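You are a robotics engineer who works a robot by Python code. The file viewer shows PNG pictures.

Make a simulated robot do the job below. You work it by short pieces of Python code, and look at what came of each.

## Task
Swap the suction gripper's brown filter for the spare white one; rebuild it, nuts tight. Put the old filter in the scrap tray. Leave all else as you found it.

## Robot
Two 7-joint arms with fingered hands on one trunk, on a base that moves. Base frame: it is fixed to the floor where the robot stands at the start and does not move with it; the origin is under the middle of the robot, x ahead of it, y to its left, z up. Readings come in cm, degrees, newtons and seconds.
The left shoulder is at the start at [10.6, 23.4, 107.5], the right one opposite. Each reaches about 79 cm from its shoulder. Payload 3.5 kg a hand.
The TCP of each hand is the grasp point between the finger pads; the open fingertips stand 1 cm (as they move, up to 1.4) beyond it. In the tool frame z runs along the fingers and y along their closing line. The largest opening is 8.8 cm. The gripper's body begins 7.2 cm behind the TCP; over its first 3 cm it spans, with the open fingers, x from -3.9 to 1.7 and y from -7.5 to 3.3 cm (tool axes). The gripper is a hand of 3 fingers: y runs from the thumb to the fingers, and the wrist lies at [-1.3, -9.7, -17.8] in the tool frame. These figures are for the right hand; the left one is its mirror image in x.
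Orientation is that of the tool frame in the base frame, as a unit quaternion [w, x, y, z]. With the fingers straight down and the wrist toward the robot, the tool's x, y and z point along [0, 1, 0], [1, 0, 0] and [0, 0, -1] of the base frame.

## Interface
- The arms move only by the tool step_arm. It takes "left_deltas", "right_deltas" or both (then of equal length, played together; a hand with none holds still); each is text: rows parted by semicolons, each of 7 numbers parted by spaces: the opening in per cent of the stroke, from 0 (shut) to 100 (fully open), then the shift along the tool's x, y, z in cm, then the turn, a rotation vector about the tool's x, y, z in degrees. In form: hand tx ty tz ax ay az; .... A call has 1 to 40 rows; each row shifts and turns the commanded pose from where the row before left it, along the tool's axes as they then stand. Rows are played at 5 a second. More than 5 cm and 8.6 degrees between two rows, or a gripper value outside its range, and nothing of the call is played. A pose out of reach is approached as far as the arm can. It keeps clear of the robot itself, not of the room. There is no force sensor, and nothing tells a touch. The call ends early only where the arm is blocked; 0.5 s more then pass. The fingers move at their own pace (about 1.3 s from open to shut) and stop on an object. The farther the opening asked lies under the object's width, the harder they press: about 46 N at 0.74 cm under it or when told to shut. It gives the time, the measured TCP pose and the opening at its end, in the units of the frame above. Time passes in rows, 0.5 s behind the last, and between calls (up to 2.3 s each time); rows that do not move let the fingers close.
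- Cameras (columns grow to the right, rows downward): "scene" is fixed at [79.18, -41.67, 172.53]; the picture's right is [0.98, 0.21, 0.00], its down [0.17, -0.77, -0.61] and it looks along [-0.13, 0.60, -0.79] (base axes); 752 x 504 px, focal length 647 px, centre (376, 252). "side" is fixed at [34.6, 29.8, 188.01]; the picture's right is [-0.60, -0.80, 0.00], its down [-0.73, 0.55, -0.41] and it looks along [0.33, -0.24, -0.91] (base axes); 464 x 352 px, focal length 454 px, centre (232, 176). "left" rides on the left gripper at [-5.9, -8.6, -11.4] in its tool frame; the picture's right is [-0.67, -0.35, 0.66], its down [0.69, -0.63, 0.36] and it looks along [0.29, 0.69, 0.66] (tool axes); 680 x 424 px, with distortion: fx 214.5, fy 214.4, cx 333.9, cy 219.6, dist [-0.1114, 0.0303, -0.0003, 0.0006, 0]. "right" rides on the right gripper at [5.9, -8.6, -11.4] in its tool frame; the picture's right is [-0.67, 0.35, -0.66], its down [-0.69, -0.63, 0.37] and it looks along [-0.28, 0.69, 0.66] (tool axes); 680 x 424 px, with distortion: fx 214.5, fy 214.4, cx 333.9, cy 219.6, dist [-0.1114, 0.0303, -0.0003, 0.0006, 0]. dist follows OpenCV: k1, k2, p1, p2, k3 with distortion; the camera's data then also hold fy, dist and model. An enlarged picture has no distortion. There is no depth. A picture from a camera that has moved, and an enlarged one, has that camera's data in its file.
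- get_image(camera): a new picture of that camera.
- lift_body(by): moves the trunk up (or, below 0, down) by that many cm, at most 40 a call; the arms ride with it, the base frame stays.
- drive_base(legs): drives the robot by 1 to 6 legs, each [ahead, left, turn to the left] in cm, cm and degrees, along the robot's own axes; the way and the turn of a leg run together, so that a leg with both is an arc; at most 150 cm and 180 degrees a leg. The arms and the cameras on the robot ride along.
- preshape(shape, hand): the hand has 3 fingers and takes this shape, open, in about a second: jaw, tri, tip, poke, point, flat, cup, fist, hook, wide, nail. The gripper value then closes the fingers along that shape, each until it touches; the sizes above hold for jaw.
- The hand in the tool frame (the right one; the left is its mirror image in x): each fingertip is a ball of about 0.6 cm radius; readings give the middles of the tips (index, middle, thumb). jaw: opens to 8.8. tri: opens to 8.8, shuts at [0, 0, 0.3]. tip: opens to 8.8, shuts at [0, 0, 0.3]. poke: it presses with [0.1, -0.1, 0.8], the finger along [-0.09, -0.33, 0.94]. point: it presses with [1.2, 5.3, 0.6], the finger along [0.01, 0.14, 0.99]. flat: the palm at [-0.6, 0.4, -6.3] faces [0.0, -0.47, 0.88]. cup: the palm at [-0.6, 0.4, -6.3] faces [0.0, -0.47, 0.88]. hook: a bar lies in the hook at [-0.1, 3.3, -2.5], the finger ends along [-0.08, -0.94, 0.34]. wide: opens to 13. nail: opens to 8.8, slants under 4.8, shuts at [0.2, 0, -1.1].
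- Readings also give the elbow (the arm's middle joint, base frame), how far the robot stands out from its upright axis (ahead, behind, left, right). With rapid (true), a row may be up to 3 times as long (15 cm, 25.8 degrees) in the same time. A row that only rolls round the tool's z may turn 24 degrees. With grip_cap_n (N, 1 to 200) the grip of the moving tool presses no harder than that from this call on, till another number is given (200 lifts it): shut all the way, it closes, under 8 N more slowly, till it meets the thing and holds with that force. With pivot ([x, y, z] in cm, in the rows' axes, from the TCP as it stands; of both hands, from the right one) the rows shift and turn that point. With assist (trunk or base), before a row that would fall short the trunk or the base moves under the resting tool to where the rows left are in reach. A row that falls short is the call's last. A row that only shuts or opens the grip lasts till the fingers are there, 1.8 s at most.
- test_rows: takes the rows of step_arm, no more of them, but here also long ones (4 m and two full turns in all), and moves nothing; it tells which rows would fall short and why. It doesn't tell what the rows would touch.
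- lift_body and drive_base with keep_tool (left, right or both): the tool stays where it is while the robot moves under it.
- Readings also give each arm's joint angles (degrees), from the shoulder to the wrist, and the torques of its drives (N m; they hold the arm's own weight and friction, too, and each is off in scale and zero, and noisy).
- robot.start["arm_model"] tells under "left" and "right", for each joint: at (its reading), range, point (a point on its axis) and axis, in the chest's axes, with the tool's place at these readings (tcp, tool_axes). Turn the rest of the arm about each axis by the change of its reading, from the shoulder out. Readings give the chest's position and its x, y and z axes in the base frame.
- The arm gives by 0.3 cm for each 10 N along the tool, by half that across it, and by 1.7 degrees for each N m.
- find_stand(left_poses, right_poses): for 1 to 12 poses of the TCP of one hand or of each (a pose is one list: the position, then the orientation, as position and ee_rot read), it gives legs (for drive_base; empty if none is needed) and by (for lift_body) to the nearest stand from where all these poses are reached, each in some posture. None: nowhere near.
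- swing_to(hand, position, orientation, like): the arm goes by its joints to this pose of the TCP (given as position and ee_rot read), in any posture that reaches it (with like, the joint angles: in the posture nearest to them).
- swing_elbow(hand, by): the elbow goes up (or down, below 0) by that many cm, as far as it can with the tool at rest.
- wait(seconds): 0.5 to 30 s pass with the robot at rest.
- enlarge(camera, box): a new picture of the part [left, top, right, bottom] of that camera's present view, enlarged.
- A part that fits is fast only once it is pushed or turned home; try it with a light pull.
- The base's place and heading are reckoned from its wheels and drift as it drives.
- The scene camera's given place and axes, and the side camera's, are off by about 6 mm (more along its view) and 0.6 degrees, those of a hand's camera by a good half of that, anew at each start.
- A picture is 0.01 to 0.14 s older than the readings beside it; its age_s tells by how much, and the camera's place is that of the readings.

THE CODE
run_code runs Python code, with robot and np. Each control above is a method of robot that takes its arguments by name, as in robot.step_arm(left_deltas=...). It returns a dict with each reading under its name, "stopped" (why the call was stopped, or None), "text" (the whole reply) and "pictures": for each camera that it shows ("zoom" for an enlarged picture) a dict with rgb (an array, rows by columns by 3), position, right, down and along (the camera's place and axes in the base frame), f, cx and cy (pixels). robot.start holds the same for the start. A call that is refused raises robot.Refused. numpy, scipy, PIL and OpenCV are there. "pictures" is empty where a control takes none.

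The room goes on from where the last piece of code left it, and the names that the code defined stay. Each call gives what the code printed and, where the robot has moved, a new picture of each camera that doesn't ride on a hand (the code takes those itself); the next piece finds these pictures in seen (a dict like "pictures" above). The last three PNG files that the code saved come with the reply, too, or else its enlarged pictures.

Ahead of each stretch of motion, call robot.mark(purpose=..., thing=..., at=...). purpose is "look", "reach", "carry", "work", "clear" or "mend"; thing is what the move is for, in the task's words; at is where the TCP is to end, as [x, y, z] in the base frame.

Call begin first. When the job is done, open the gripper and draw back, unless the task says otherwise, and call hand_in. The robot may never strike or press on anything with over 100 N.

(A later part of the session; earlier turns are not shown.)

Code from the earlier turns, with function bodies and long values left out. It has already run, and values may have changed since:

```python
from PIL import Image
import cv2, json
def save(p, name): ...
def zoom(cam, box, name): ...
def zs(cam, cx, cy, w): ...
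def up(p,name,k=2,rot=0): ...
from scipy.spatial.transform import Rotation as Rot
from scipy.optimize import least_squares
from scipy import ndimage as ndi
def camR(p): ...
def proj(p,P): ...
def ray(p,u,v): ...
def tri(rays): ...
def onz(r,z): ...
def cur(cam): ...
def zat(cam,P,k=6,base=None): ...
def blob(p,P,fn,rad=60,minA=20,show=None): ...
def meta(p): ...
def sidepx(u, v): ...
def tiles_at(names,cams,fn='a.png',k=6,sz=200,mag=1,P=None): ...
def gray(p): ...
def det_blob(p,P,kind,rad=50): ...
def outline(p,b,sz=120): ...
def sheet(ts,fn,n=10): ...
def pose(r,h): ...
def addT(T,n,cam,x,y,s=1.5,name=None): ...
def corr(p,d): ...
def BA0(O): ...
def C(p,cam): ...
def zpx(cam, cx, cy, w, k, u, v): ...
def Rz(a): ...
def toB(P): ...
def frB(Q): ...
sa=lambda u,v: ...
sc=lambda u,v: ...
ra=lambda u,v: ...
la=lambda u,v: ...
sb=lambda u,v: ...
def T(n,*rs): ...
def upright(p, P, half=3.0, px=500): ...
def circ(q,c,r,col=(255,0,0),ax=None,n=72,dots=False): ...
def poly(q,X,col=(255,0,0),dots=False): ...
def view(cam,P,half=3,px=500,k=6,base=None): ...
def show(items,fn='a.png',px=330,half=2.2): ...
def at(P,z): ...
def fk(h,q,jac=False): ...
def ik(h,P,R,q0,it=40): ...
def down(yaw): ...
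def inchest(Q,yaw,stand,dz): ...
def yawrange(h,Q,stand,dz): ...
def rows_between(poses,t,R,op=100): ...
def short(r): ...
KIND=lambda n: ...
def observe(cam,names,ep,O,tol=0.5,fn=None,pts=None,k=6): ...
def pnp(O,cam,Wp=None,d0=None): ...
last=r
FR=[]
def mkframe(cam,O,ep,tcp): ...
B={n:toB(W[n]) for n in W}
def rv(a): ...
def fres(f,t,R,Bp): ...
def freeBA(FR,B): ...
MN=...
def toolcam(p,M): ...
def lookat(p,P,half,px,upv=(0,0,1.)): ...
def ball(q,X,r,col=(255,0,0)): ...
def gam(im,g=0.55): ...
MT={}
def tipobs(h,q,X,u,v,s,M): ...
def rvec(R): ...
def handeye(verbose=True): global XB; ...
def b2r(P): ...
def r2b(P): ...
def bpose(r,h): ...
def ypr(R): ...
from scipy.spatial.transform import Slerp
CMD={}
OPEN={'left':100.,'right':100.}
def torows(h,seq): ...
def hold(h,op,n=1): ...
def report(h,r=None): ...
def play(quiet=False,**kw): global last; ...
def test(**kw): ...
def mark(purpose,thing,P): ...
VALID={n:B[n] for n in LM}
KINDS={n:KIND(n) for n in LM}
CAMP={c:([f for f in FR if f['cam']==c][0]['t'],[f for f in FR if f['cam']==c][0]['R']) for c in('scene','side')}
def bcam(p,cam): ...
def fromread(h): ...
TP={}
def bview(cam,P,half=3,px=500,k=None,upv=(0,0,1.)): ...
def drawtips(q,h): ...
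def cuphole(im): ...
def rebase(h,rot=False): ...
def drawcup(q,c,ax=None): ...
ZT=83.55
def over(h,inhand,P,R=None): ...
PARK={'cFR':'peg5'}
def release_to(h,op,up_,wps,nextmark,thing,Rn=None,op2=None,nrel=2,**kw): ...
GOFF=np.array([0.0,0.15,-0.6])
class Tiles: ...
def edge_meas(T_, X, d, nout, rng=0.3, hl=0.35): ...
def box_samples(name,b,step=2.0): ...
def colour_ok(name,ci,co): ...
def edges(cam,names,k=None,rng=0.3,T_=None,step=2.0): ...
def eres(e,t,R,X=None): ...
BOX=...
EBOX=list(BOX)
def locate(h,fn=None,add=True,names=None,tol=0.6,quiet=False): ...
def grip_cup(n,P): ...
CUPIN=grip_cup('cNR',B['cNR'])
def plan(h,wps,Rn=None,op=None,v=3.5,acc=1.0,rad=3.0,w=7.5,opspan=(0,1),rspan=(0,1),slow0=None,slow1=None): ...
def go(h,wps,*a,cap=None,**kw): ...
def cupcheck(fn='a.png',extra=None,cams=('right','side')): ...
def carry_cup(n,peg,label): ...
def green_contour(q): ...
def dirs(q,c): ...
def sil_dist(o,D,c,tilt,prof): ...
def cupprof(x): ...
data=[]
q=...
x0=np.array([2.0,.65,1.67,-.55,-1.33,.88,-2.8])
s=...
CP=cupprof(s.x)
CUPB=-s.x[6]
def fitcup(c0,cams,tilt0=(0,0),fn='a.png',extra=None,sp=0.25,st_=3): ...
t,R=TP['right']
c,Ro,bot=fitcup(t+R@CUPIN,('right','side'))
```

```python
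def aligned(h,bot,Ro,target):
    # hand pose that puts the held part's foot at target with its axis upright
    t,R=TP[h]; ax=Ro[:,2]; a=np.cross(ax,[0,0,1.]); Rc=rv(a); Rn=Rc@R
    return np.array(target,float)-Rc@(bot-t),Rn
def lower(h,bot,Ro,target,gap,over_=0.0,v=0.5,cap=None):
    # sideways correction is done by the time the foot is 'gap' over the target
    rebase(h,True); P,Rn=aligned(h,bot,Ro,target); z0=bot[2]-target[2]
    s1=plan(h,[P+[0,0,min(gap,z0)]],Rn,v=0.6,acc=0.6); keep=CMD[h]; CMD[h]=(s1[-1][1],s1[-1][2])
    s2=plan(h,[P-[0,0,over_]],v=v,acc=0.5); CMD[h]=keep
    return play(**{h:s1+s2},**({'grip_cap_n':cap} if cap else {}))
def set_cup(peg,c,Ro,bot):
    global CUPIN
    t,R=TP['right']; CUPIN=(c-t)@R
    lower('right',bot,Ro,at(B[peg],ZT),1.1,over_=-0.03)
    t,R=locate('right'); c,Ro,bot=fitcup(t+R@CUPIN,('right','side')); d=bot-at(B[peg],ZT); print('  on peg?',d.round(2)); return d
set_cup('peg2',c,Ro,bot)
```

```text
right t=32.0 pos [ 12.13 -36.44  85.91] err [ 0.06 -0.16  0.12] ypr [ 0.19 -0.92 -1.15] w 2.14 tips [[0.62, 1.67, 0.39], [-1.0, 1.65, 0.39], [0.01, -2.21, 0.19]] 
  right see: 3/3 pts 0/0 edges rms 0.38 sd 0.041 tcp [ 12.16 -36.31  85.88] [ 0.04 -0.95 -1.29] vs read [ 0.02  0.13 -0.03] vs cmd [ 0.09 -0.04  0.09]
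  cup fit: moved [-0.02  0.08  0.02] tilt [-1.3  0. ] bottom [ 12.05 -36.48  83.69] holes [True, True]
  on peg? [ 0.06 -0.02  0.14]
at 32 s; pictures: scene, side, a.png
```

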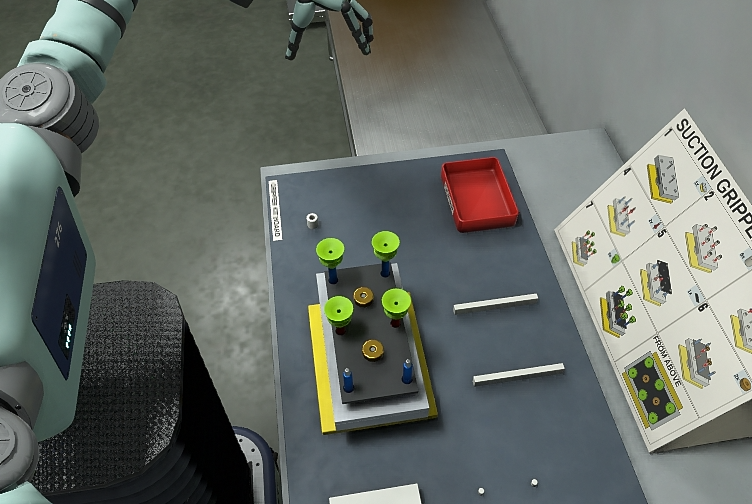

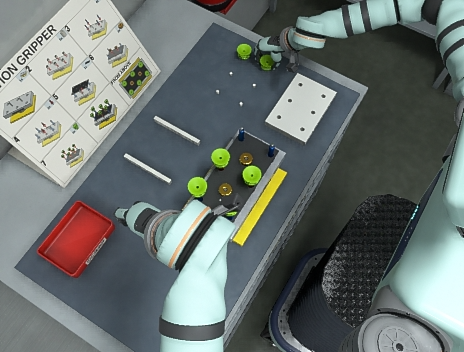

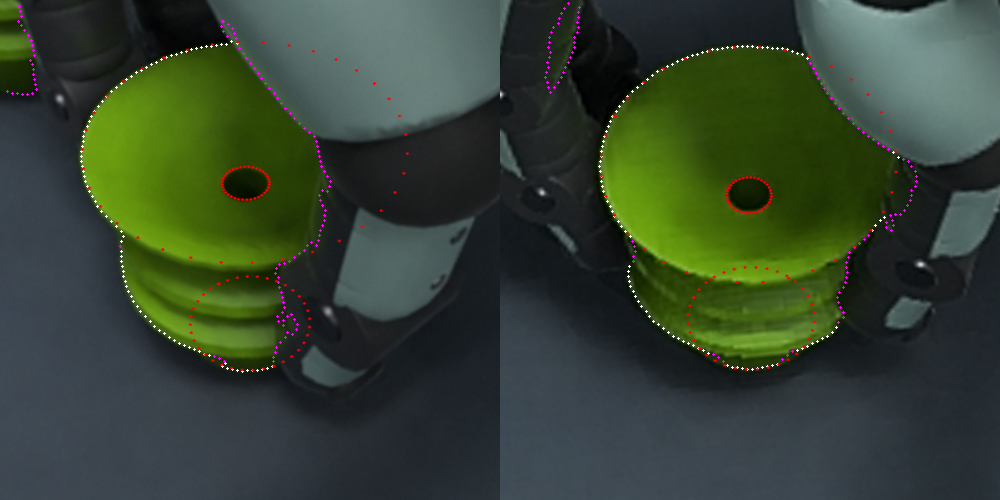

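```python
LABEL={'cFR':'suction cup (far right)','cNR':'suction cup (near right)','cFM':'suction cup (far middle)','cNM':'suction cup (near middle)','cFL':'suction cup (far left)','cNL':'suction cup (near left)'}
def carry_cup(n,peg,label):
    PARK[n]=peg; rebase('right',True); t0=CMD['right'][0].copy()
    Gp=over('right',CUPIN+[0,0,2.8],at(B[peg],ZT),down(0))
    mark('carry',label,Gp)
    zt=max(t0[2]+4,103.5); m=at(t0+(Gp-t0)*max(0.6,(-17-t0[1])/(Gp[1]-t0[1])),zt)
    go('right',[at(t0,zt),m,Gp+[0,0,8],Gp+[0,0,1.45]],down(0),rad=[zt-t0[2]-2,7,3.5],v=4,slow0=(1.2,0.55),rspan=(0.2,0.9))
    VALID.pop(peg,None); t,R=locate('right')
    c,Ro,bot=fitcup(t+R@CUPIN,('right','side')); print('  foot off peg',(bot-at(B[peg],ZT)).round(2)); return c,Ro,bot
def next_cup(prev,n,peg):
    global CUPIN
    G=B[n]+GOFF; t0=TP['right'][0]; zt=104
    m=at(G+(t0-G)*min(0.5,(G[1]+16)/(G[1]-t0[1])),zt)
    release_to('right',62,9,[m,at(G,zt+.5),G+[0,0,2.5]],('reach',LABEL[n],G),LABEL[prev],down(0),rad=[5,6,2.5],v=4)
    k='p'+PARK[prev][3]; VALID[k]=at(B[PARK[prev]],ZT+2.8); KINDS[k]='cup'
    t,R=locate('right'); assert np.linalg.norm((t-G)[:2])<0.6
    CUPIN=grip_cup(n,B[n]); assert 1.9<last['right_width']<3.2
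    return carry_cup(n,peg,LABEL[n])
c,Ro,bot=next_cup('cNR','cFM','peg4')
```

```text
right t=37.6 pos [  4.16   0.   100.38] err [ 0.16 -0.15 -0.17] ypr [ 0.44  0.12 -0.03] w 5.63 tips [[0.44, 3.26, 0.39], [-0.97, 3.36, 0.31], [-0.03, -3.41, 0.33]] 
  right see: 9/10 pts 49/49 edges rms 0.83 sd 0.004 tcp [  4.02   0.06 100.46] [ 0.33 -0.04 -0.01] vs read [-0.14  0.06  0.08] vs cmd [ 0.02 -0.09 -0.09]
right t=40.4 pos [ 3.98  0.15 97.95] err [-0.02 -0.   -0.1 ] ypr [ 0.44  0.09 -0.19] w 2.3 tips [[0.47, 1.76, 0.37], [-1.03, 1.7, 0.4], [-0.17, -2.19, 0.24]] 
  right see: 8/9 pts 46/46 edges rms 0.86 sd 0.004 tcp [ 4.03  0.18 98.05] [ 0.38 -0.06 -0.02] vs read [0.05 0.03 0.1 ] vs cmd [ 0.03  0.03 -0.  ]
  tips r [(np.float64(1.9), np.float64(-0.97)), (np.float64(1.93), np.float64(-1.0)), (np.float64(2.16), np.float64(-0.84))]
right t=45.0 pos [ 19.18 -29.4   87.13] err [-0.34 -0.12 -0.07] ypr [-0.07  0.15  0.13] w 2.14 tips [[0.66, 1.61, 0.32], [-0.83, 1.71, 0.35], [-0.22, -2.18, 0.25]] 
  right see: 4/5 pts 0/0 edges rms 0.73 sd 0.014 tcp [ 19.18 -29.29  87.22] [-0.18 -0.01 -0.04] vs read [0.   0.11 0.1 ] vs cmd [-0.34 -0.01  0.03]
  cup fit: moved [-0.02 -0.08 -0.02] tilt [0.7 1.3] bottom [ 19.07 -29.52  84.99] holes [True, True]
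  foot off peg [-0.43 -0.06  1.44]
at 45 s; pictures: scene, side, a.png
```

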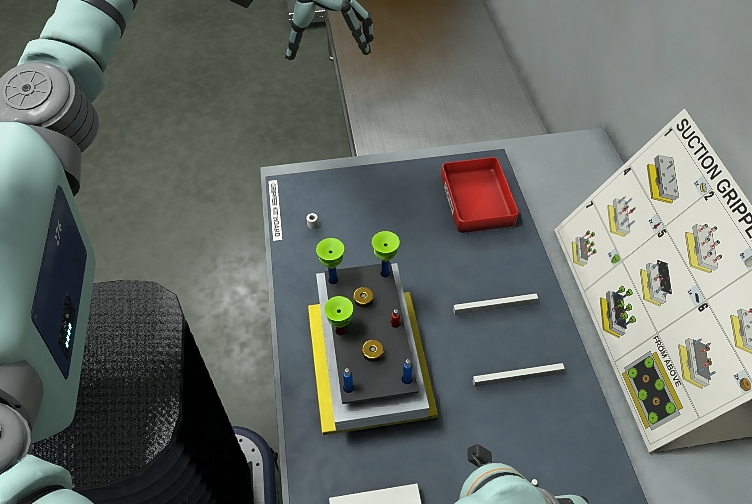

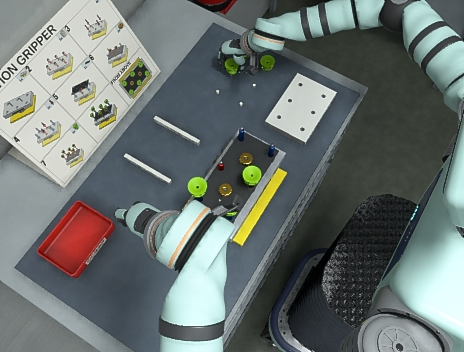

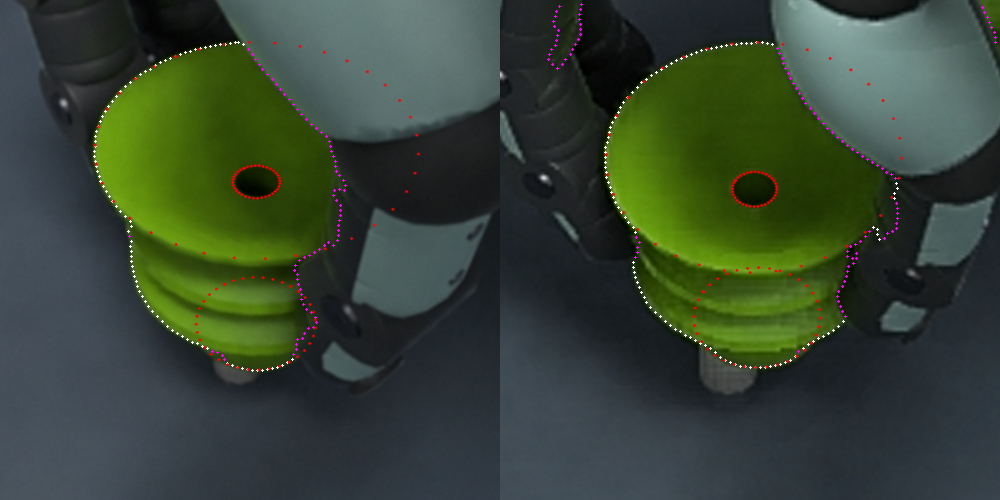

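```python
d=set_cup('peg4',c,Ro,bot)
```

```text
right t=46.5 pos [ 19.82 -28.97  86.37] err [0.26 0.24 0.56] ypr [-0.13 -0.6  -1.21] w 2.2 tips [[0.4, 1.73, 0.32], [-1.08, 1.56, 0.35], [0.22, -2.14, 0.18]] 
  right see: 4/4 pts 0/0 edges rms 0.59 sd 0.010 tcp [ 19.67 -28.95  86.43] [-0.06 -0.65 -1.32] vs read [-0.15  0.01  0.06] vs cmd [0.11 0.25 0.62]
  cup fit: moved [-0.02  0.22  0.14] tilt [-6.4  0.1] bottom [ 19.58 -29.31  84.35] holes [True, True]
  on peg? [0.09 0.15 0.8 ]
at 47 s; pictures: scene, side, a.png
```

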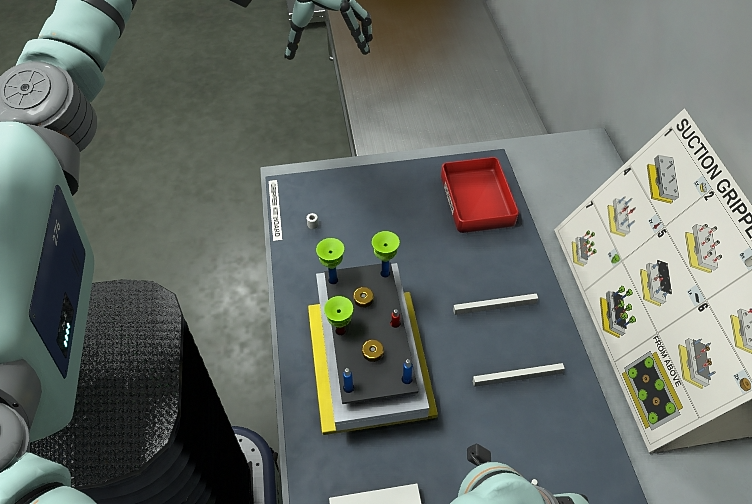

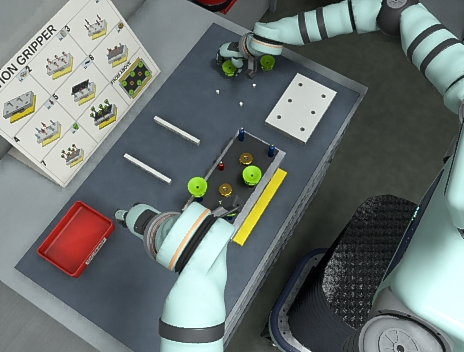

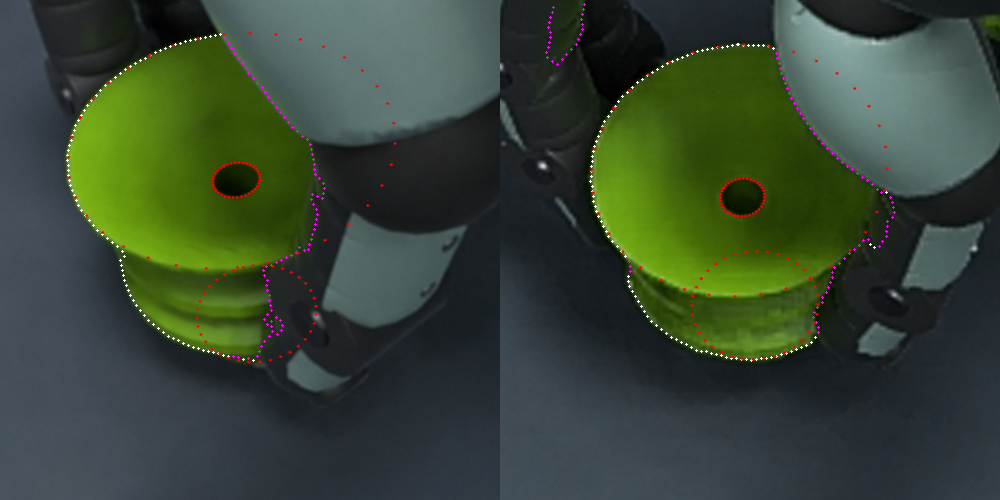

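```python
mark('mend','suction cup (far middle)',TP['right'][0]+[0,0,0.4])
t,R=TP['right']; c,Ro,bot=fitcup(t+R@CUPIN+[0,.2,.14],('right','side'),tilt0=(-6,0)); CUPIN=(c-t)@R; CUPAX=R.T@Ro
play(right=plan('right',[CMD['right'][0]+[0,0,1.0]],v=0.5,acc=0.5))
def seecup(cams=('right','side'),fn='a.png',**kw):
    global CUPIN,CUPAX
    t,R=locate('right'); ax=(R@CUPAX)[:,2]
    c,Ro,bot=fitcup(t+R@CUPIN,cams,tilt0=np.degrees([-ax[1],ax[0]]),fn=fn,**kw); CUPIN=(c-t)@R; CUPAX=R.T@Ro
    return c,Ro,bot
c,Ro,bot=seecup(); print(bot-at(B['peg4'],ZT))
```

```text
cup fit: moved [-0.01  0.02 -0.  ] tilt [-6.3 -0. ] bottom [ 19.59 -29.31  84.35] holes [True, True]
right t=47.6 pos [ 19.73 -29.09  86.77] err [ 0.17  0.12 -0.04] ypr [-0.07 -0.47 -0.99] w 2.06 tips [[0.65, 1.67, 0.2], [-0.86, 1.65, 0.46], [0.01, -2.27, 0.16]] 
  right see: 4/4 pts 0/0 edges rms 0.57 sd 0.010 tcp [ 19.7  -29.09  86.87] [-0.13 -0.59 -1.15] vs read [-0.03 -0.01  0.1 ] vs cmd [0.14 0.12 0.06]
  cup fit: moved [-0.03 -0.12 -0.1 ] tilt [-2.2 -0.6] bottom [ 19.63 -29.36  84.68] holes [True, True]
[0.136 0.101 1.125]
at 48 s; pictures: scene, side, a.png
```

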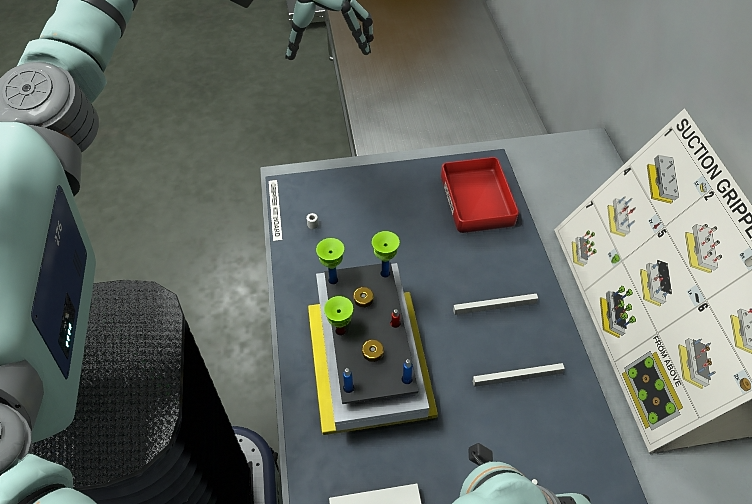

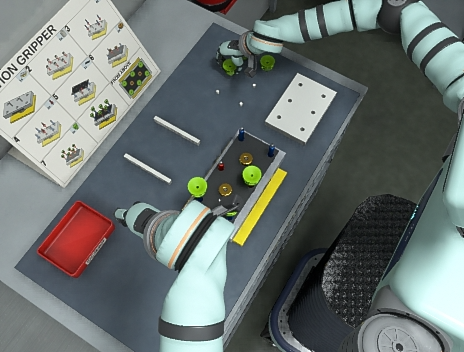

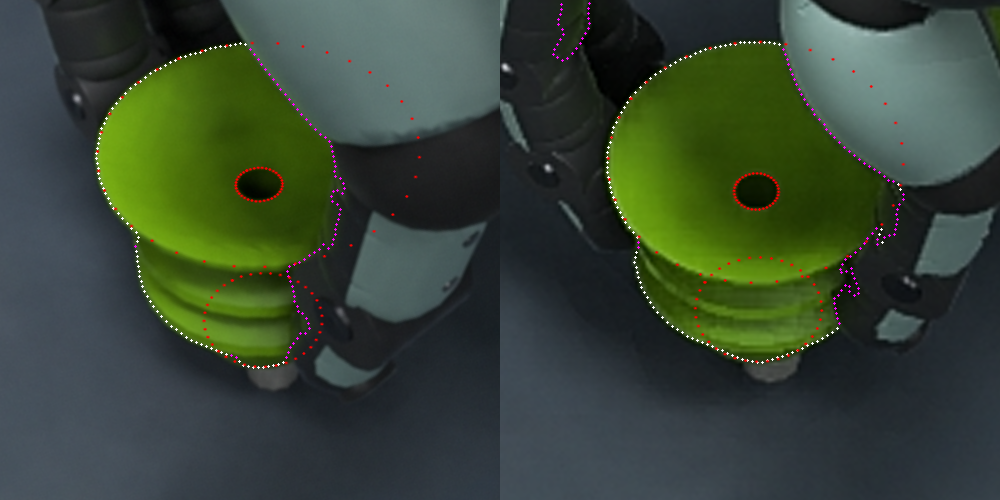

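```python
def centre(h,see,target,gap,state,tol=0.06,tilt_tol=1.6,tries=3):
    # small sideways corrections with the foot 'gap' over the target, until it is centred
    for i in range(tries+1):
        c,Ro,bot=state; e=(bot-target)[:2]; tl=np.degrees(np.arccos(np.clip(Ro[2,2],-1,1)))
        print('  off',e.round(2),'h %.2f tilt %.1f'%(bot[2]-target[2],tl))
        if (np.linalg.norm(e)<tol and tl<tilt_tol+1.2) or i==tries: break
        rebase(h,True)
        if tl>tilt_tol: P,Rn=aligned(h,bot,Ro,target+[0,0,gap])
        else: P,Rn=TP[h][0]+(target+[0,0,gap]-bot),TP[h][1]
        play(**{h:plan(h,[P],Rn,v=0.6,acc=0.5)},quiet=True); state=see()
    return state
def insert(h,state,target,over_=0.0,v=0.5,cap=None):
    c,Ro,bot=state; rebase(h,True); d=target-bot
    P=CMD[h][0]+d*[.7,.7,1]-[0,0,over_]
    return play(**{h:plan(h,[CMD[h][0]+d*[.7,.7,0.15],P],v=v,acc=0.5,rad=0.1)},**({'grip_cap_n':cap} if cap else {}))
def set_cup(peg,state):
    tg=at(B[peg],ZT); state=centre('right',seecup,tg,1.1,state)
    assert np.linalg.norm((state[2]-tg)[:2])<0.09
    insert('right',state,tg,over_=-0.03); state=seecup(); d=state[2]-tg; print('  on peg?',d.round(2)); return d
mark('carry',LABEL['cFM'],at(B['peg4'],85.7))
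d=set_cup('peg4',(c,Ro,bot))
```

```text
off [0.14 0.1 ] h 1.13 tilt 2.2
  right see: 4/4 pts 0/0 edges rms 0.64 sd 0.009 tcp [ 19.58 -29.4   86.9 ] [-0.16  1.14 -0.98] vs read [0.04 0.1  0.01] vs cmd [-0.01 -0.12  0.05]
  cup fit: moved [ 0.01 -0.    0.01] tilt [-0.2 -0. ] bottom [ 19.49 -29.59  84.71] holes [True, True]
  off [-0.01 -0.13] h 1.16 tilt 0.2
  right see: 4/4 pts 0/0 edges rms 0.56 sd 0.009 tcp [ 19.52 -29.17  86.81] [-0.17  1.11 -0.96] vs read [0.04 0.04 0.07] vs cmd [-0.06  0.1  -0.03]
  cup fit: moved [-0.  0.  0.] tilt [-0.2 -0.1] bottom [ 19.43 -29.36  84.62] holes [True, True]
  off [-0.06  0.11] h 1.07 tilt 0.2
  right see: 4/4 pts 0/0 edges rms 0.71 sd 0.009 tcp [ 19.53 -29.28  86.86] [-0.12  1.15 -0.96] vs read [-0.05  0.12  0.12] vs cmd [-0.05 -0.01  0.02]
  cup fit: moved [ 0.   -0.   -0.01] tilt [-0.3 -0.2] bottom [ 19.46 -29.48  84.66] holes [True, True]
  off [-0.04 -0.02] h 1.11 tilt 0.3
right t=50.3 pos [ 19.65 -29.27  85.54] err [ 0.09  0.   -0.24] ypr [ 0.02  1.3  -0.74] w 2.08 tips [[0.65, 1.67, 0.2], [-0.86, 1.65, 0.46], [-0.15, -2.16, 0.17]] 
  right see: 4/4 pts 0/0 edges rms 0.58 sd 0.009 tcp [ 19.64 -29.26  85.72] [-0.13  1.16 -0.98] vs read [-0.    0.01  0.18] vs cmd [ 0.08  0.01 -0.06]
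  cup fit: moved [-0.01  0.01  0.01] tilt [-0.5  0.1] bottom [ 19.55 -29.46  83.53] holes [True, True]
  on peg? [ 0.05 -0.   -0.02]
at 50 s; pictures: scene, side, a.png
```

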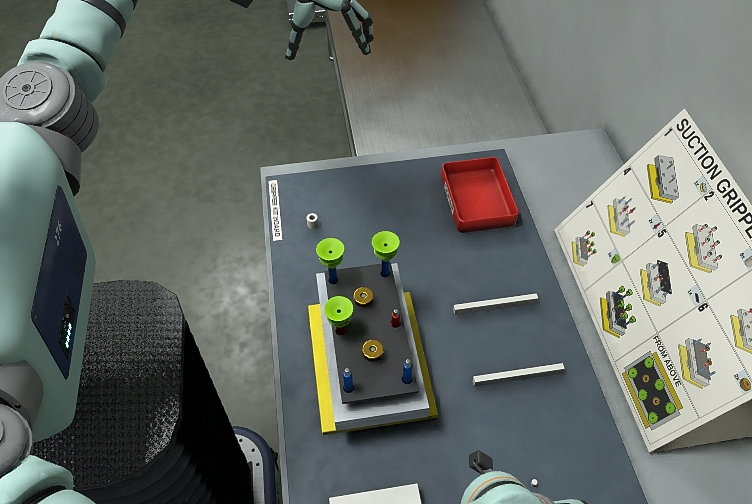

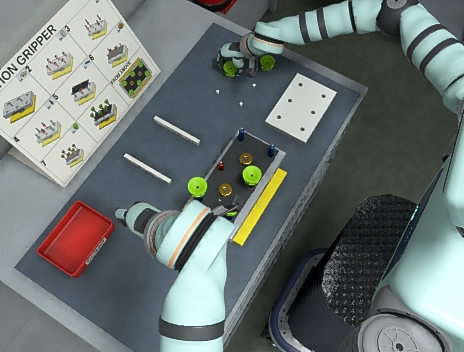

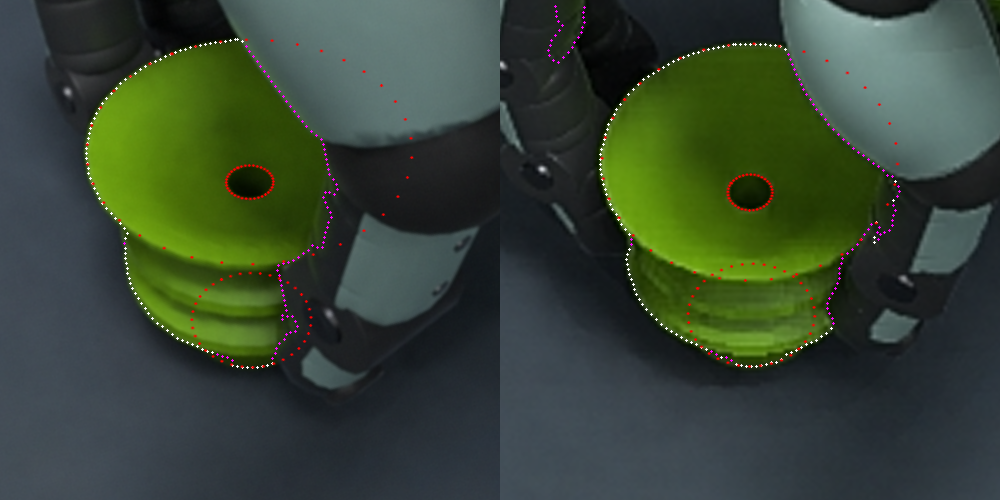

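```python
RAW={h:(TP[h][0].copy(),TP[h][1].copy()) for h in MN}; HIST=[]
_play=play
def play(quiet=False,**kw):
    pre={h:CMD[h] for h in MN if h in kw}
    try: return _play(quiet=quiet,**kw)
    finally:
        for h,(t0,R0) in pre.items():
            t1,R1=CMD[h]; a,Ra=RAW[h]; RAW[h]=(a+Ra@R0.T@(t1-t0),Ra@R0.T@R1)
_locate=locate
def locate(h,**kw):
    o=_locate(h,**kw); HIST.append((h,last['time_s'],RAW[h],TP[h],bpose(last,h))); return o
locate('left'); 
c,Ro,bot=next_cup('cFM','cNM','peg1'); t,R=TP['right']; CUPIN=(c-t)@R; CUPAX=R.T@Ro
locate('left')
```

```text
left see: 5/5 pts 1/1 edges rms 0.28 sd 0.025 tcp [ -1.12  25.35 122.49] [-0.27  0.03  0.11] vs read [-0.1  -0.08  0.13] vs cmd [-0.1   0.03  0.04]
right t=56.0 pos [ -3.91  -0.11 100.87] err [ 0.09 -0.26  0.32] ypr [0.03 0.36 0.42] w 5.46 tips [[0.5, 3.31, 0.39], [-0.84, 3.26, 0.34], [-0.03, -3.39, 0.31]] 
  right see: 7/7 pts 27/27 edges rms 0.61 sd 0.006 tcp [ -3.83  -0.03 100.9 ] [-0.09  0.4   0.48] vs read [0.08 0.08 0.03] vs cmd [ 0.17 -0.18  0.35]
right t=59.0 pos [-3.94  0.1  97.9 ] err [ 0.06 -0.05 -0.15] ypr [0.03 0.36 0.42] w 2.4 tips [[0.52, 1.79, 0.25], [-0.89, 1.8, 0.26], [0.1, -2.04, 0.21]] 
  right see: 5/5 pts 28/28 edges rms 0.61 sd 0.009 tcp [-3.99  0.17 97.96] [-0.06  0.35  0.45] vs read [-0.05  0.07  0.06] vs cmd [ 0.01  0.02 -0.09]
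  tips r [(np.float64(1.92), np.float64(-0.95)), (np.float64(1.94), np.float64(-0.97)), (np.float64(2.05), np.float64(-0.89))]
right t=63.5 pos [ 11.93 -29.38  87.17] err [-0.07 -0.09  0.06] ypr [-0.13 -0.3  -0.03] w 2.36 tips [[0.58, 1.82, 0.22], [-0.89, 1.8, 0.26], [0.07, -2.02, 0.2]] 
  right see: 4/4 pts 0/1 edges rms 0.50 sd 0.007 tcp [ 11.99 -29.35  87.1 ] [-0.3  -0.17 -0.21] vs read [ 0.06  0.03 -0.07] vs cmd [-0.01 -0.06 -0.  ]
  cup fit: moved [0.07 0.02 0.  ] tilt [-0.3 -0.5] bottom [ 12.08 -29.51  84.98] holes [True, True]
  foot off peg [ 0.08 -0.05  1.43]
  left see: 2/2 pts 1/1 edges rms 0.11 sd 0.062 tcp [ -1.1   25.28 122.52] [-0.27  0.18  0.15] vs read [-0.05 -0.12  0.07] vs cmd [-0.09 -0.04  0.07]
at 63 s; pictures: scene, side, a.png
```

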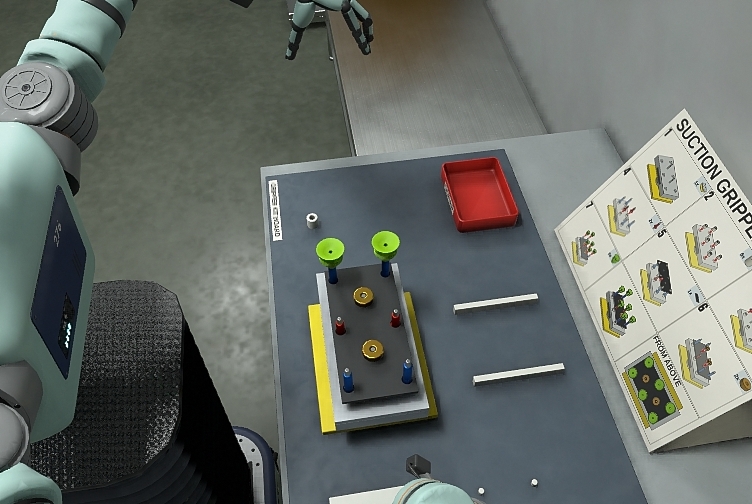

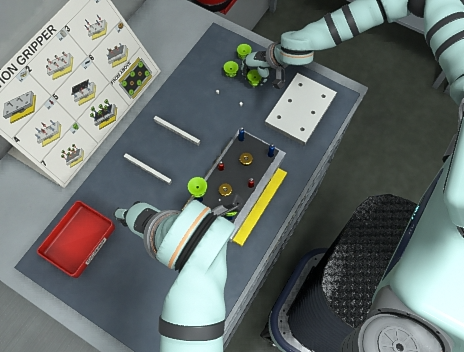

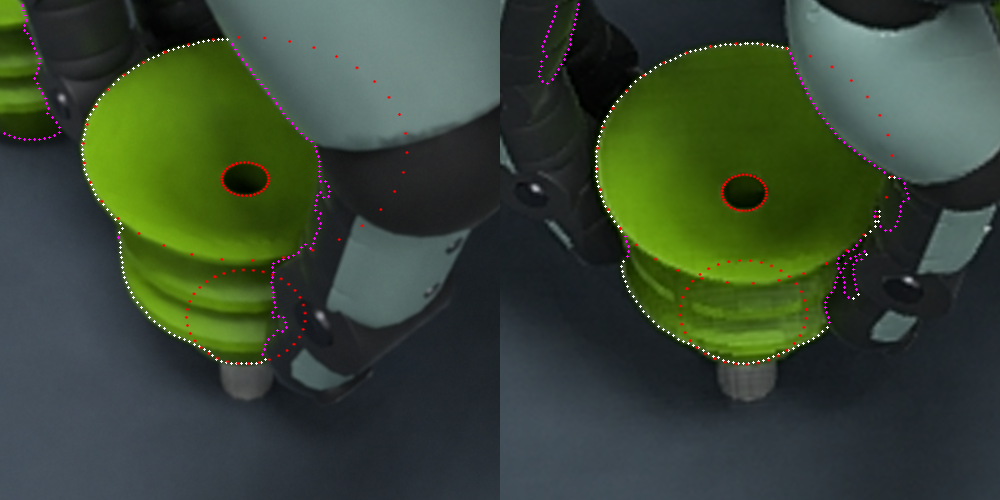

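```python
def centre(h,see,target,gap,state,tol=0.06,tilt_tol=1.6,tries=3):
    # sideways corrections with the foot 'gap' over the target; est is the filtered offset of the commanded pose
    est=(state[2]-target)*[.85,.85,1]; var=0.85
    for i in range(tries+1):
        c,Ro,bot=state; e=(bot-target); tl=np.degrees(np.arccos(np.clip(Ro[2,2],-1,1)))
        print('  off',e[:2].round(2),'est',est[:2].round(2),'h %.2f tilt %.1f'%(e[2],tl))
        if (np.linalg.norm(est[:2])<tol and np.linalg.norm(e[:2])<tol+0.06 and tl<tilt_tol+1.2) or i==tries: break
        rebase(h,True); foot=target+[*(e-est)[:2],gap]
        if tl>tilt_tol: P,Rn=aligned(h,bot,Ro,foot); var+=0.5
        else: P,Rn=TP[h][0]+(foot-bot),TP[h][1]
        play(**{h:plan(h,[P],Rn,v=0.6,acc=0.5)},quiet=True); state=see()
        var+=0.3; k=var/(var+1); est=(state[2]-target)*[k,k,1]; var=k
    return state,est
def insert(h,est,over_=0.0,v=0.5,cap=None):
    rebase(h,True); t=CMD[h][0]
    return play(**{h:plan(h,[t-est*[1,1,0.15],t-est-[0,0,over_]],v=v,acc=0.5,rad=0.1)},**({'grip_cap_n':cap} if cap else {}))
def set_cup(peg,state):
    tg=at(B[peg],ZT); state,est=centre('right',seecup,tg,1.1,state)
    assert np.linalg.norm(est[:2])<0.1
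    insert('right',est,over_=-0.03); state=seecup(); d=state[2]-tg; print('  on peg?',d.round(2)); return d
d=set_cup('peg1',(c,Ro,bot))
```

```text
off [ 0.08 -0.05] est [ 0.07 -0.04] h 1.43 tilt 0.6
  right see: 3/3 pts 0/0 edges rms 0.13 sd 0.012 tcp [ 12.04 -29.33  86.84] [-0.3  -0.05 -0.05] vs read [ 0.07  0.2  -0.  ] vs cmd [ 0.12 -0.02  0.07]
  cup fit: moved [ 0.    0.   -0.01] tilt [-0.1 -0.2] bottom [ 12.11 -29.47  84.71] holes [True, True]
  off [ 0.12 -0.01] est [ 0.06 -0.01] h 1.16 tilt 0.2
  right see: 4/4 pts 0/1 edges rms 0.61 sd 0.006 tcp [ 11.95 -29.28  86.77] [-0.29 -0.16 -0.22] vs read [ 0.03 -0.1   0.04] vs cmd [-0.03  0.04 -0.01]
  cup fit: moved [-0.   -0.    0.01] tilt [-0.2 -0.2] bottom [ 12.01 -29.43  84.65] holes [True, True]
  off [0.02 0.03] est [0.01 0.01] h 1.10 tilt 0.3
right t=65.6 pos [ 11.94 -29.33  85.77] err [ 0.   -0.03  0.07] ypr [-0.23 -0.23 -0.13] w 2.36 tips [[0.53, 1.74, 0.28], [-0.92, 1.83, 0.3], [-0.01, -1.97, 0.18]] 
  right see: 3/3 pts 0/0 edges rms 0.06 sd 0.011 tcp [ 11.91 -29.25  85.8 ] [-0.32 -0.13 -0.17] vs read [-0.03  0.08  0.04] vs cmd [-0.03  0.05  0.1 ]
  cup fit: moved [-0.01 -0.04  0.03] tilt [-1.4 -0.2] bottom [ 11.97 -29.5   83.71] holes [True, True]
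  on peg? [-0.02 -0.04  0.16]
at 66 s; pictures: scene, side, a.png
```

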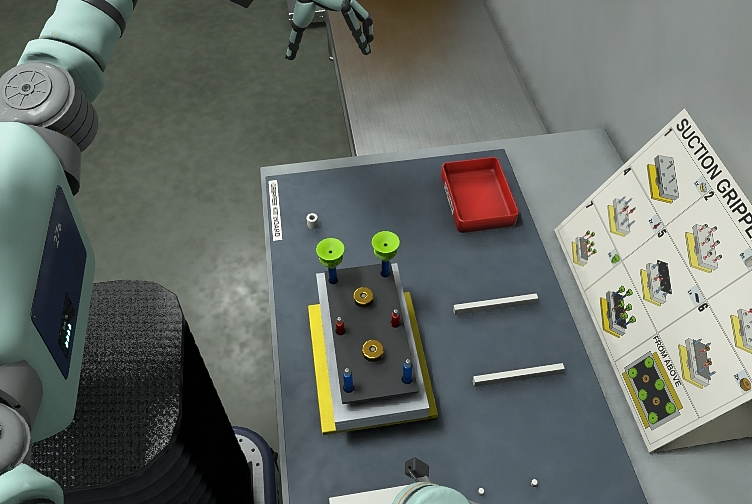

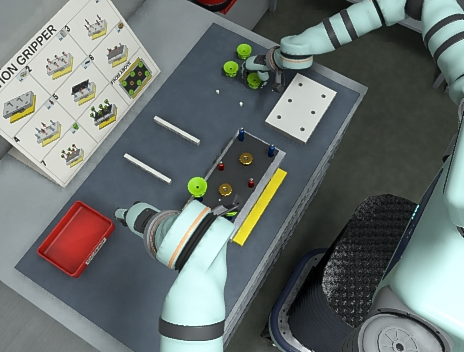

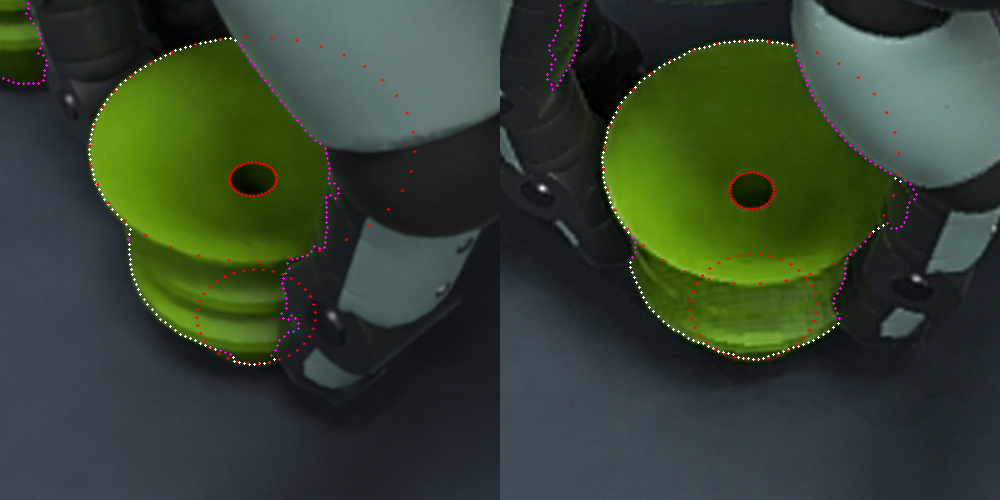

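```python
c,Ro,bot=next_cup('cNM','cFL','peg3'); t,R=TP['right']; CUPIN=(c-t)@R; CUPAX=R.T@Ro
for h,tm,raw,tp,rd in HIST:
    if h=='right': print(tm,(tp[0]-raw[0]).round(2),np.degrees(rvec(tp[1]@raw[1].T)).round(2))
_=fitcup(VALID['p1'],('side',),fn='b.png')
```

```text
right t=71.2 pos [  3.7    9.11 102.49] err [-0.3  -0.04  0.14] ypr [ 0.18  0.12 -0.03] w 5.43 tips [[0.44, 3.35, 0.46], [-0.89, 3.21, 0.38], [0.0, -3.4, 0.2]] 
  right see: 6/7 pts 21/21 edges rms 0.62 sd 0.018 tcp [  3.72   9.08 102.51] [0.03 0.1  0.07] vs read [ 0.02 -0.03  0.02] vs cmd [-0.28 -0.07  0.16]
right t=74.1 pos [ 3.93  8.95 99.76] err [-0.07 -0.2  -0.09] ypr [ 0.18  0.12 -0.03] w 2.18 tips [[0.69, 1.76, 0.27], [-0.98, 1.76, 0.32], [0.01, -2.03, 0.19]] 
  right see: 5/5 pts 23/23 edges rms 0.65 sd 0.014 tcp [ 3.96  9.11 99.79] [0.04 0.09 0.06] vs read [0.04 0.16 0.03] vs cmd [-0.04 -0.04 -0.06]
  tips r [(np.float64(1.9), np.float64(-0.93)), (np.float64(1.93), np.float64(-0.98)), (np.float64(2.07), np.float64(-0.85))]
right t=78.8 pos [ 19.59 -22.39  86.95] err [ 0.13 -0.03 -0.19] ypr [ 0.18  0.12 -0.03] w 2.13 tips [[0.83, 1.68, 0.44], [-0.91, 1.74, 0.29], [-0.21, -2.02, 0.22]] 
  right see: 2/3 pts 7/7 edges rms 0.17 sd 0.010 tcp [ 19.66 -22.19  87.  ] [ 0.04 -0.08  0.07] vs read [0.07 0.2  0.05] vs cmd [ 0.2   0.17 -0.14]
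  cup fit: moved [ 0.02 -0.06  0.04] tilt [-0.8  0.7] bottom [ 19.68 -22.39  84.88] holes [True, True]
  foot off peg [0.18 0.07 1.33]
56.0 [ 0.17 -0.18  0.35] [ 0.4   0.48 -0.09]
59.0 [ 0.15 -0.14  0.26] [ 0.35  0.45 -0.06]
63.5 [ 0.02 -0.15 -0.05] [ 0.18  0.24 -0.37]
64.1 [ 0.14 -0.17  0.02] [ 0.3   0.4  -0.36]
64.5 [ 0.11 -0.13  0.  ] [ 0.19  0.23 -0.36]
65.6 [ 0.08 -0.08  0.11] [ 0.22  0.28 -0.39]
71.2 [ 0.14 -0.15  0.45] [ 0.32  0.35 -0.36]
74.1 [ 0.09 -0.18  0.39] [ 0.31  0.34 -0.34]
78.8 [ 0.02 -0.04 -0.01] [ 0.23  0.41 -0.3 ]
  cup fit: moved [ 0.04 -0.04 -0.06] tilt [-0.3 -0.1] bottom [ 12.03 -29.52  83.47] holes [True]
at 79 s; pictures: scene, side, a.png, b.png
```

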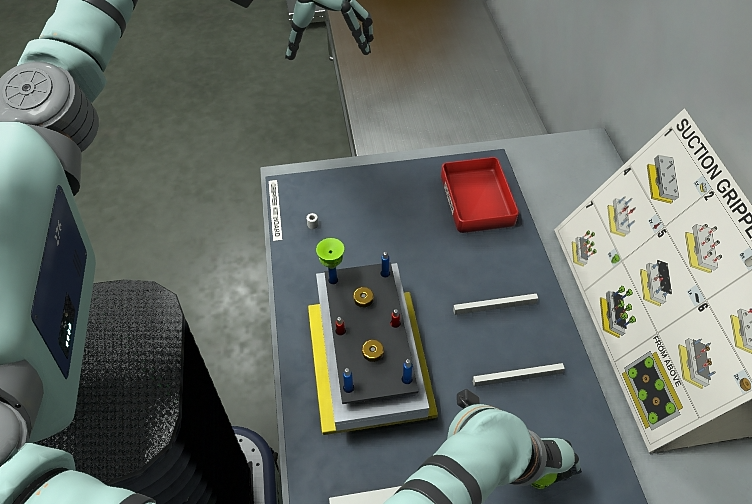

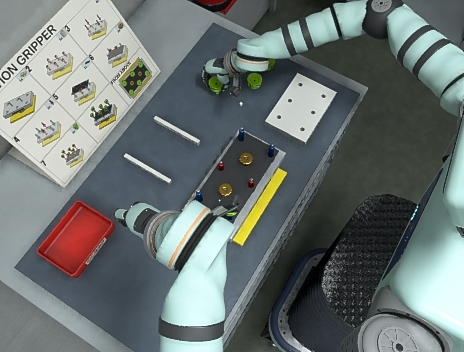

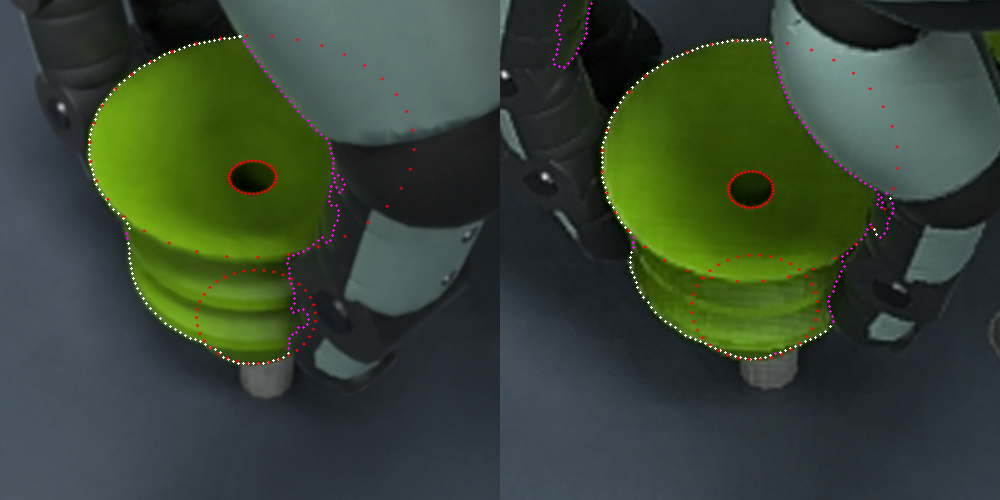

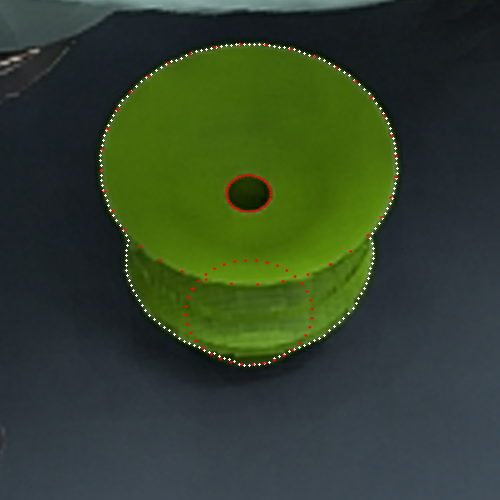

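```python
FREE={'right':[],'left':[]}
for h,tm,raw,tp,rd in HIST:
    if h=='right': FREE[h].append((raw,tp))
def chainfit(h,verbose=False):
    S=FREE[h][-30:]; a=np.array([s[0][0] for s in S]); b=np.array([s[1][0] for s in S]); m=RAW[h][0]
    w=1/np.sqrt(0.05**2+(0.003*np.linalg.norm(a-m,axis=1))**2+(0.004*np.arange(len(S))[::-1])**2+np.array([(0.002*np.degrees(np.linalg.norm(rvec(s[0][1].T@RAW[h][1]))))**2 for s in S]))
    ro=np.array([rvec(s[1][1]@s[0][1].T) for s in S])
    def res(x): return np.concatenate([(((a-m)@rv(x[3:]).T+m+x[:3]-b)*w[:,None]).ravel(),(np.degrees(x[3:]-ro)/0.25).ravel()])
    s=least_squares(res,np.zeros(6),loss='soft_l1',f_scale=2)
    if verbose: print(s.x[:3],np.degrees(s.x[3:])); print((s.fun[:3*len(S)].reshape(-1,3)/w[:,None]).round(2))
    return m+s.x[:3],rv(s.x[3:])@RAW[h][1]
chainfit('right',True)
def rebase(h,rot=True):
    CMD[h]=chainfit(h) if FREE[h] else (TP[h][0].copy(),TP[h][1].copy())
def locate(h,free=True,**kw):
    o=_locate(h,**kw); HIST.append((h,last['time_s'],RAW[h],TP[h],bpose(last,h)))
    if free and not any(s[0] is RAW[h] for s in FREE[h]): FREE[h].append((RAW[h],TP[h]))
    return o
def centre(h,see,target,gap,state,tol=0.06,tilt_tol=1.6,tries=3):
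    for i in range(tries+1):
        c,Ro,bot=state; e=(bot-target); tl=np.degrees(np.arccos(np.clip(Ro[2,2],-1,1)))
        rebase(h); n=TP[h][0]-CMD[h][0]; est=e-n
        print('  off',e[:2].round(2),'est',est[:2].round(2),'h %.2f tilt %.1f'%(e[2],tl))
        if (np.linalg.norm(est[:2])<tol and np.linalg.norm(e[:2])<tol+0.08 and tl<tilt_tol+1.2) or i==tries: break
        if tl>tilt_tol: P,Rn=aligned(h,bot,Ro,target+[0,0,gap]); Rn=Rn@TP[h][1].T@CMD[h][1]
        else: P,Rn=TP[h][0]+(target+[0,0,gap]-bot),CMD[h][1]
        play(**{h:plan(h,[P],Rn,v=0.6,acc=0.5)},quiet=True); state=see()
    return state,est
def seecup(cams=('right','side'),fn='a.png',free=True,**kw):
    global CUPIN,CUPAX
    t,R=locate('right',free=free); ax=(R@CUPAX)[:,2]
    c,Ro,bot=fitcup(t+R@CUPIN,cams,tilt0=np.degrees([-ax[1],ax[0]]),fn=fn,**kw); CUPIN=(c-t)@R; CUPAX=R.T@Ro
    return c,Ro,bot
def set_cup(peg,state):
    tg=at(B[peg],ZT); state,est=centre('right',seecup,tg,1.1,state)
    assert np.linalg.norm(est[:2])<0.1
    insert('right',est,over_=-0.03); state=seecup(free=False); d=state[2]-tg; print('  on peg?',d.round(2)); return d
d=set_cup('peg3',(c,Ro,bot))
```

```text
[ 0.07  -0.129  0.02 ] [ 0.343  0.344 -0.15 ]
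[[ 0.04  0.03 -0.05]
 [ 0.04  0.01  0.04]
 [ 0.03  0.04  0.08]
 [-0.09  0.06  0.01]
 [-0.06  0.02  0.02]
 [-0.04 -0.02 -0.08]
 [ 0.1  -0.03 -0.15]
 [ 0.14  0.02 -0.09]
 [ 0.05 -0.09  0.03]]
  off [0.18 0.07] est [ 0.23 -0.01] h 1.33 tilt 1.1
  right see: 2/3 pts 7/7 edges rms 0.16 sd 0.010 tcp [ 19.47 -22.22  86.78] [ 0.02 -0.05  0.1 ] vs read [0.08 0.05 0.07] vs cmd [-0.    0.05  0.01]
  cup fit: moved [-0.   -0.03 -0.01] tilt [-0.5  0.6] bottom [ 19.5  -22.43  84.66] holes [True, True]
  off [0.   0.04] est [0.01 0.  ] h 1.11 tilt 0.7
right t=80.6 pos [ 19.61 -22.45  85.68] err [ 0.14 -0.2  -0.02] ypr [ 0.18  0.12 -0.03] w 2.14 tips [[0.75, 1.68, 0.26], [-0.91, 1.74, 0.29], [0.03, -2.11, 0.2]] 
  right see: 2/3 pts 6/6 edges rms 0.15 sd 0.010 tcp [ 19.53 -22.3   85.71] [ 0.03 -0.07  0.09] vs read [-0.08  0.15  0.03] vs cmd [ 0.06 -0.05  0.01]
  cup fit: moved [-0.04  0.1   0.02] tilt [-1.4  0.5] bottom [ 19.52 -22.46  83.61] holes [True, True]
  on peg? [0.02 0.01 0.06]
at 81 s; pictures: scene, side, a.png
```

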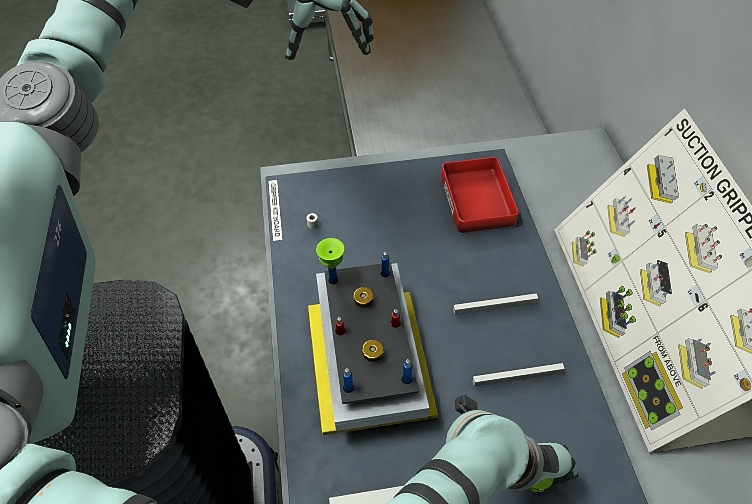

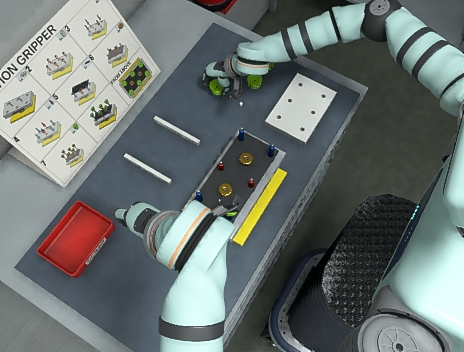

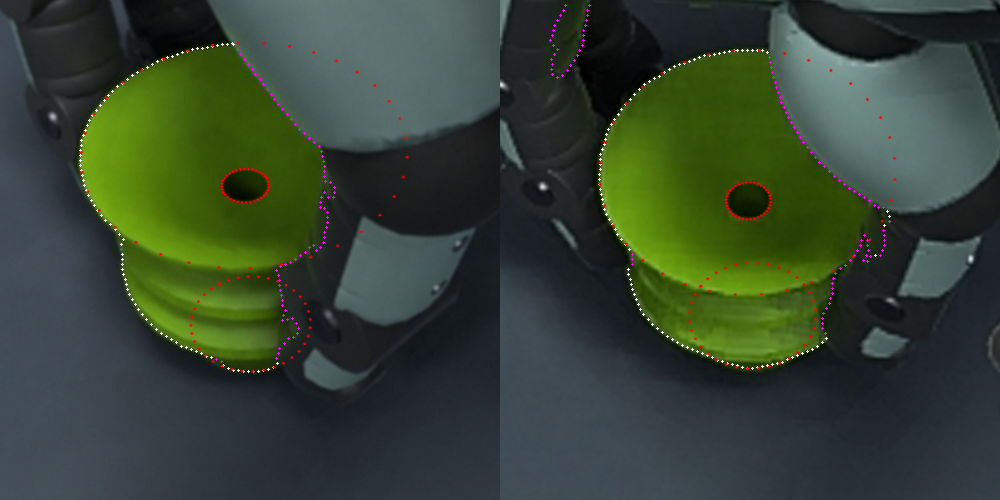

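```python
c,Ro,bot=next_cup('cFL','cNL','peg0'); t,R=TP['right']; CUPIN=(c-t)@R; CUPAX=R.T@Ro
assert np.linalg.norm((bot-B['peg0'])[:2])<0.6 and 1.0<bot[2]-ZT<1.9
d=set_cup('peg0',(c,Ro,bot))
```

```text
right t=85.6 pos [ -3.77   9.23 102.34] err [ 0.23  0.08 -0.01] ypr [0.18 0.05 0.07] w 5.37 tips [[0.48, 3.31, 0.41], [-0.9, 3.29, 0.31], [0.03, -3.41, 0.21]] 
  right see: 5/5 pts 15/16 edges rms 0.59 sd 0.021 tcp [ -3.88   9.26 102.48] [0.05 0.08 0.08] vs read [-0.11  0.04  0.14] vs cmd [0.12 0.11 0.13]
right t=88.6 pos [-3.96  9.04 99.82] err [ 0.04 -0.11 -0.03] ypr [ 0.18  0.12 -0.03] w 2.2 tips [[0.58, 1.8, 0.43], [-1.02, 1.65, 0.32], [0.05, -2.14, 0.23]] 
  right see: 3/3 pts 13/15 edges rms 0.23 sd 0.028 tcp [-4.05  9.17 99.84] [0.11 0.13 0.06] vs read [-0.08  0.13  0.02] vs cmd [-0.05  0.02 -0.01]
  tips r [(np.float64(1.91), np.float64(-1.04)), (np.float64(1.81), np.float64(-0.94)), (np.float64(2.2), np.float64(-0.84))]
right t=93.3 pos [ 12.09 -22.42  87.13] err [ 0.15 -0.12 -0.05] ypr [ 0.18  0.12 -0.03] w 2.07 tips [[0.8, 1.7, 0.45], [-0.9, 1.75, 0.31], [-0.12, -2.01, 0.18]] 
  right see: 2/3 pts 9/9 edges rms 0.67 sd 0.015 tcp [ 12.09 -22.3   87.21] [ 0.05 -0.05  0.15] vs read [-0.    0.12  0.08] vs cmd [0.15 0.   0.02]
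  cup fit: moved [0.01 0.03 0.02] tilt [-0.3  0.5] bottom [ 12.13 -22.45  85.02] holes [True, True]
  foot off peg [0.13 0.02 1.47]
  off [0.13 0.02] est [0.06 0.01] h 1.47 tilt 0.5
right t=94.6 pos [ 11.98 -22.34  85.73] err [ 0.02 -0.03 -0.03] ypr [ 0.18  0.09 -0.18] w 2.11 tips [[0.41, 1.77, 0.4], [-1.03, 1.69, 0.26], [0.29, -2.0, 0.22]] 
  right see: 2/2 pts 8/9 edges rms 0.25 sd 0.012 tcp [ 11.99 -22.33  85.77] [-0.02 -0.02 -0.1 ] vs read [0.01 0.02 0.04] vs cmd [ 0.03 -0.01  0.01]
  cup fit: moved [-0.04  0.08  0.05] tilt [-2.1  0.9] bottom [ 11.97 -22.48  83.64] holes [True, True]
  on peg? [-0.03 -0.02  0.09]
at 95 s; pictures: scene, side, a.png
```

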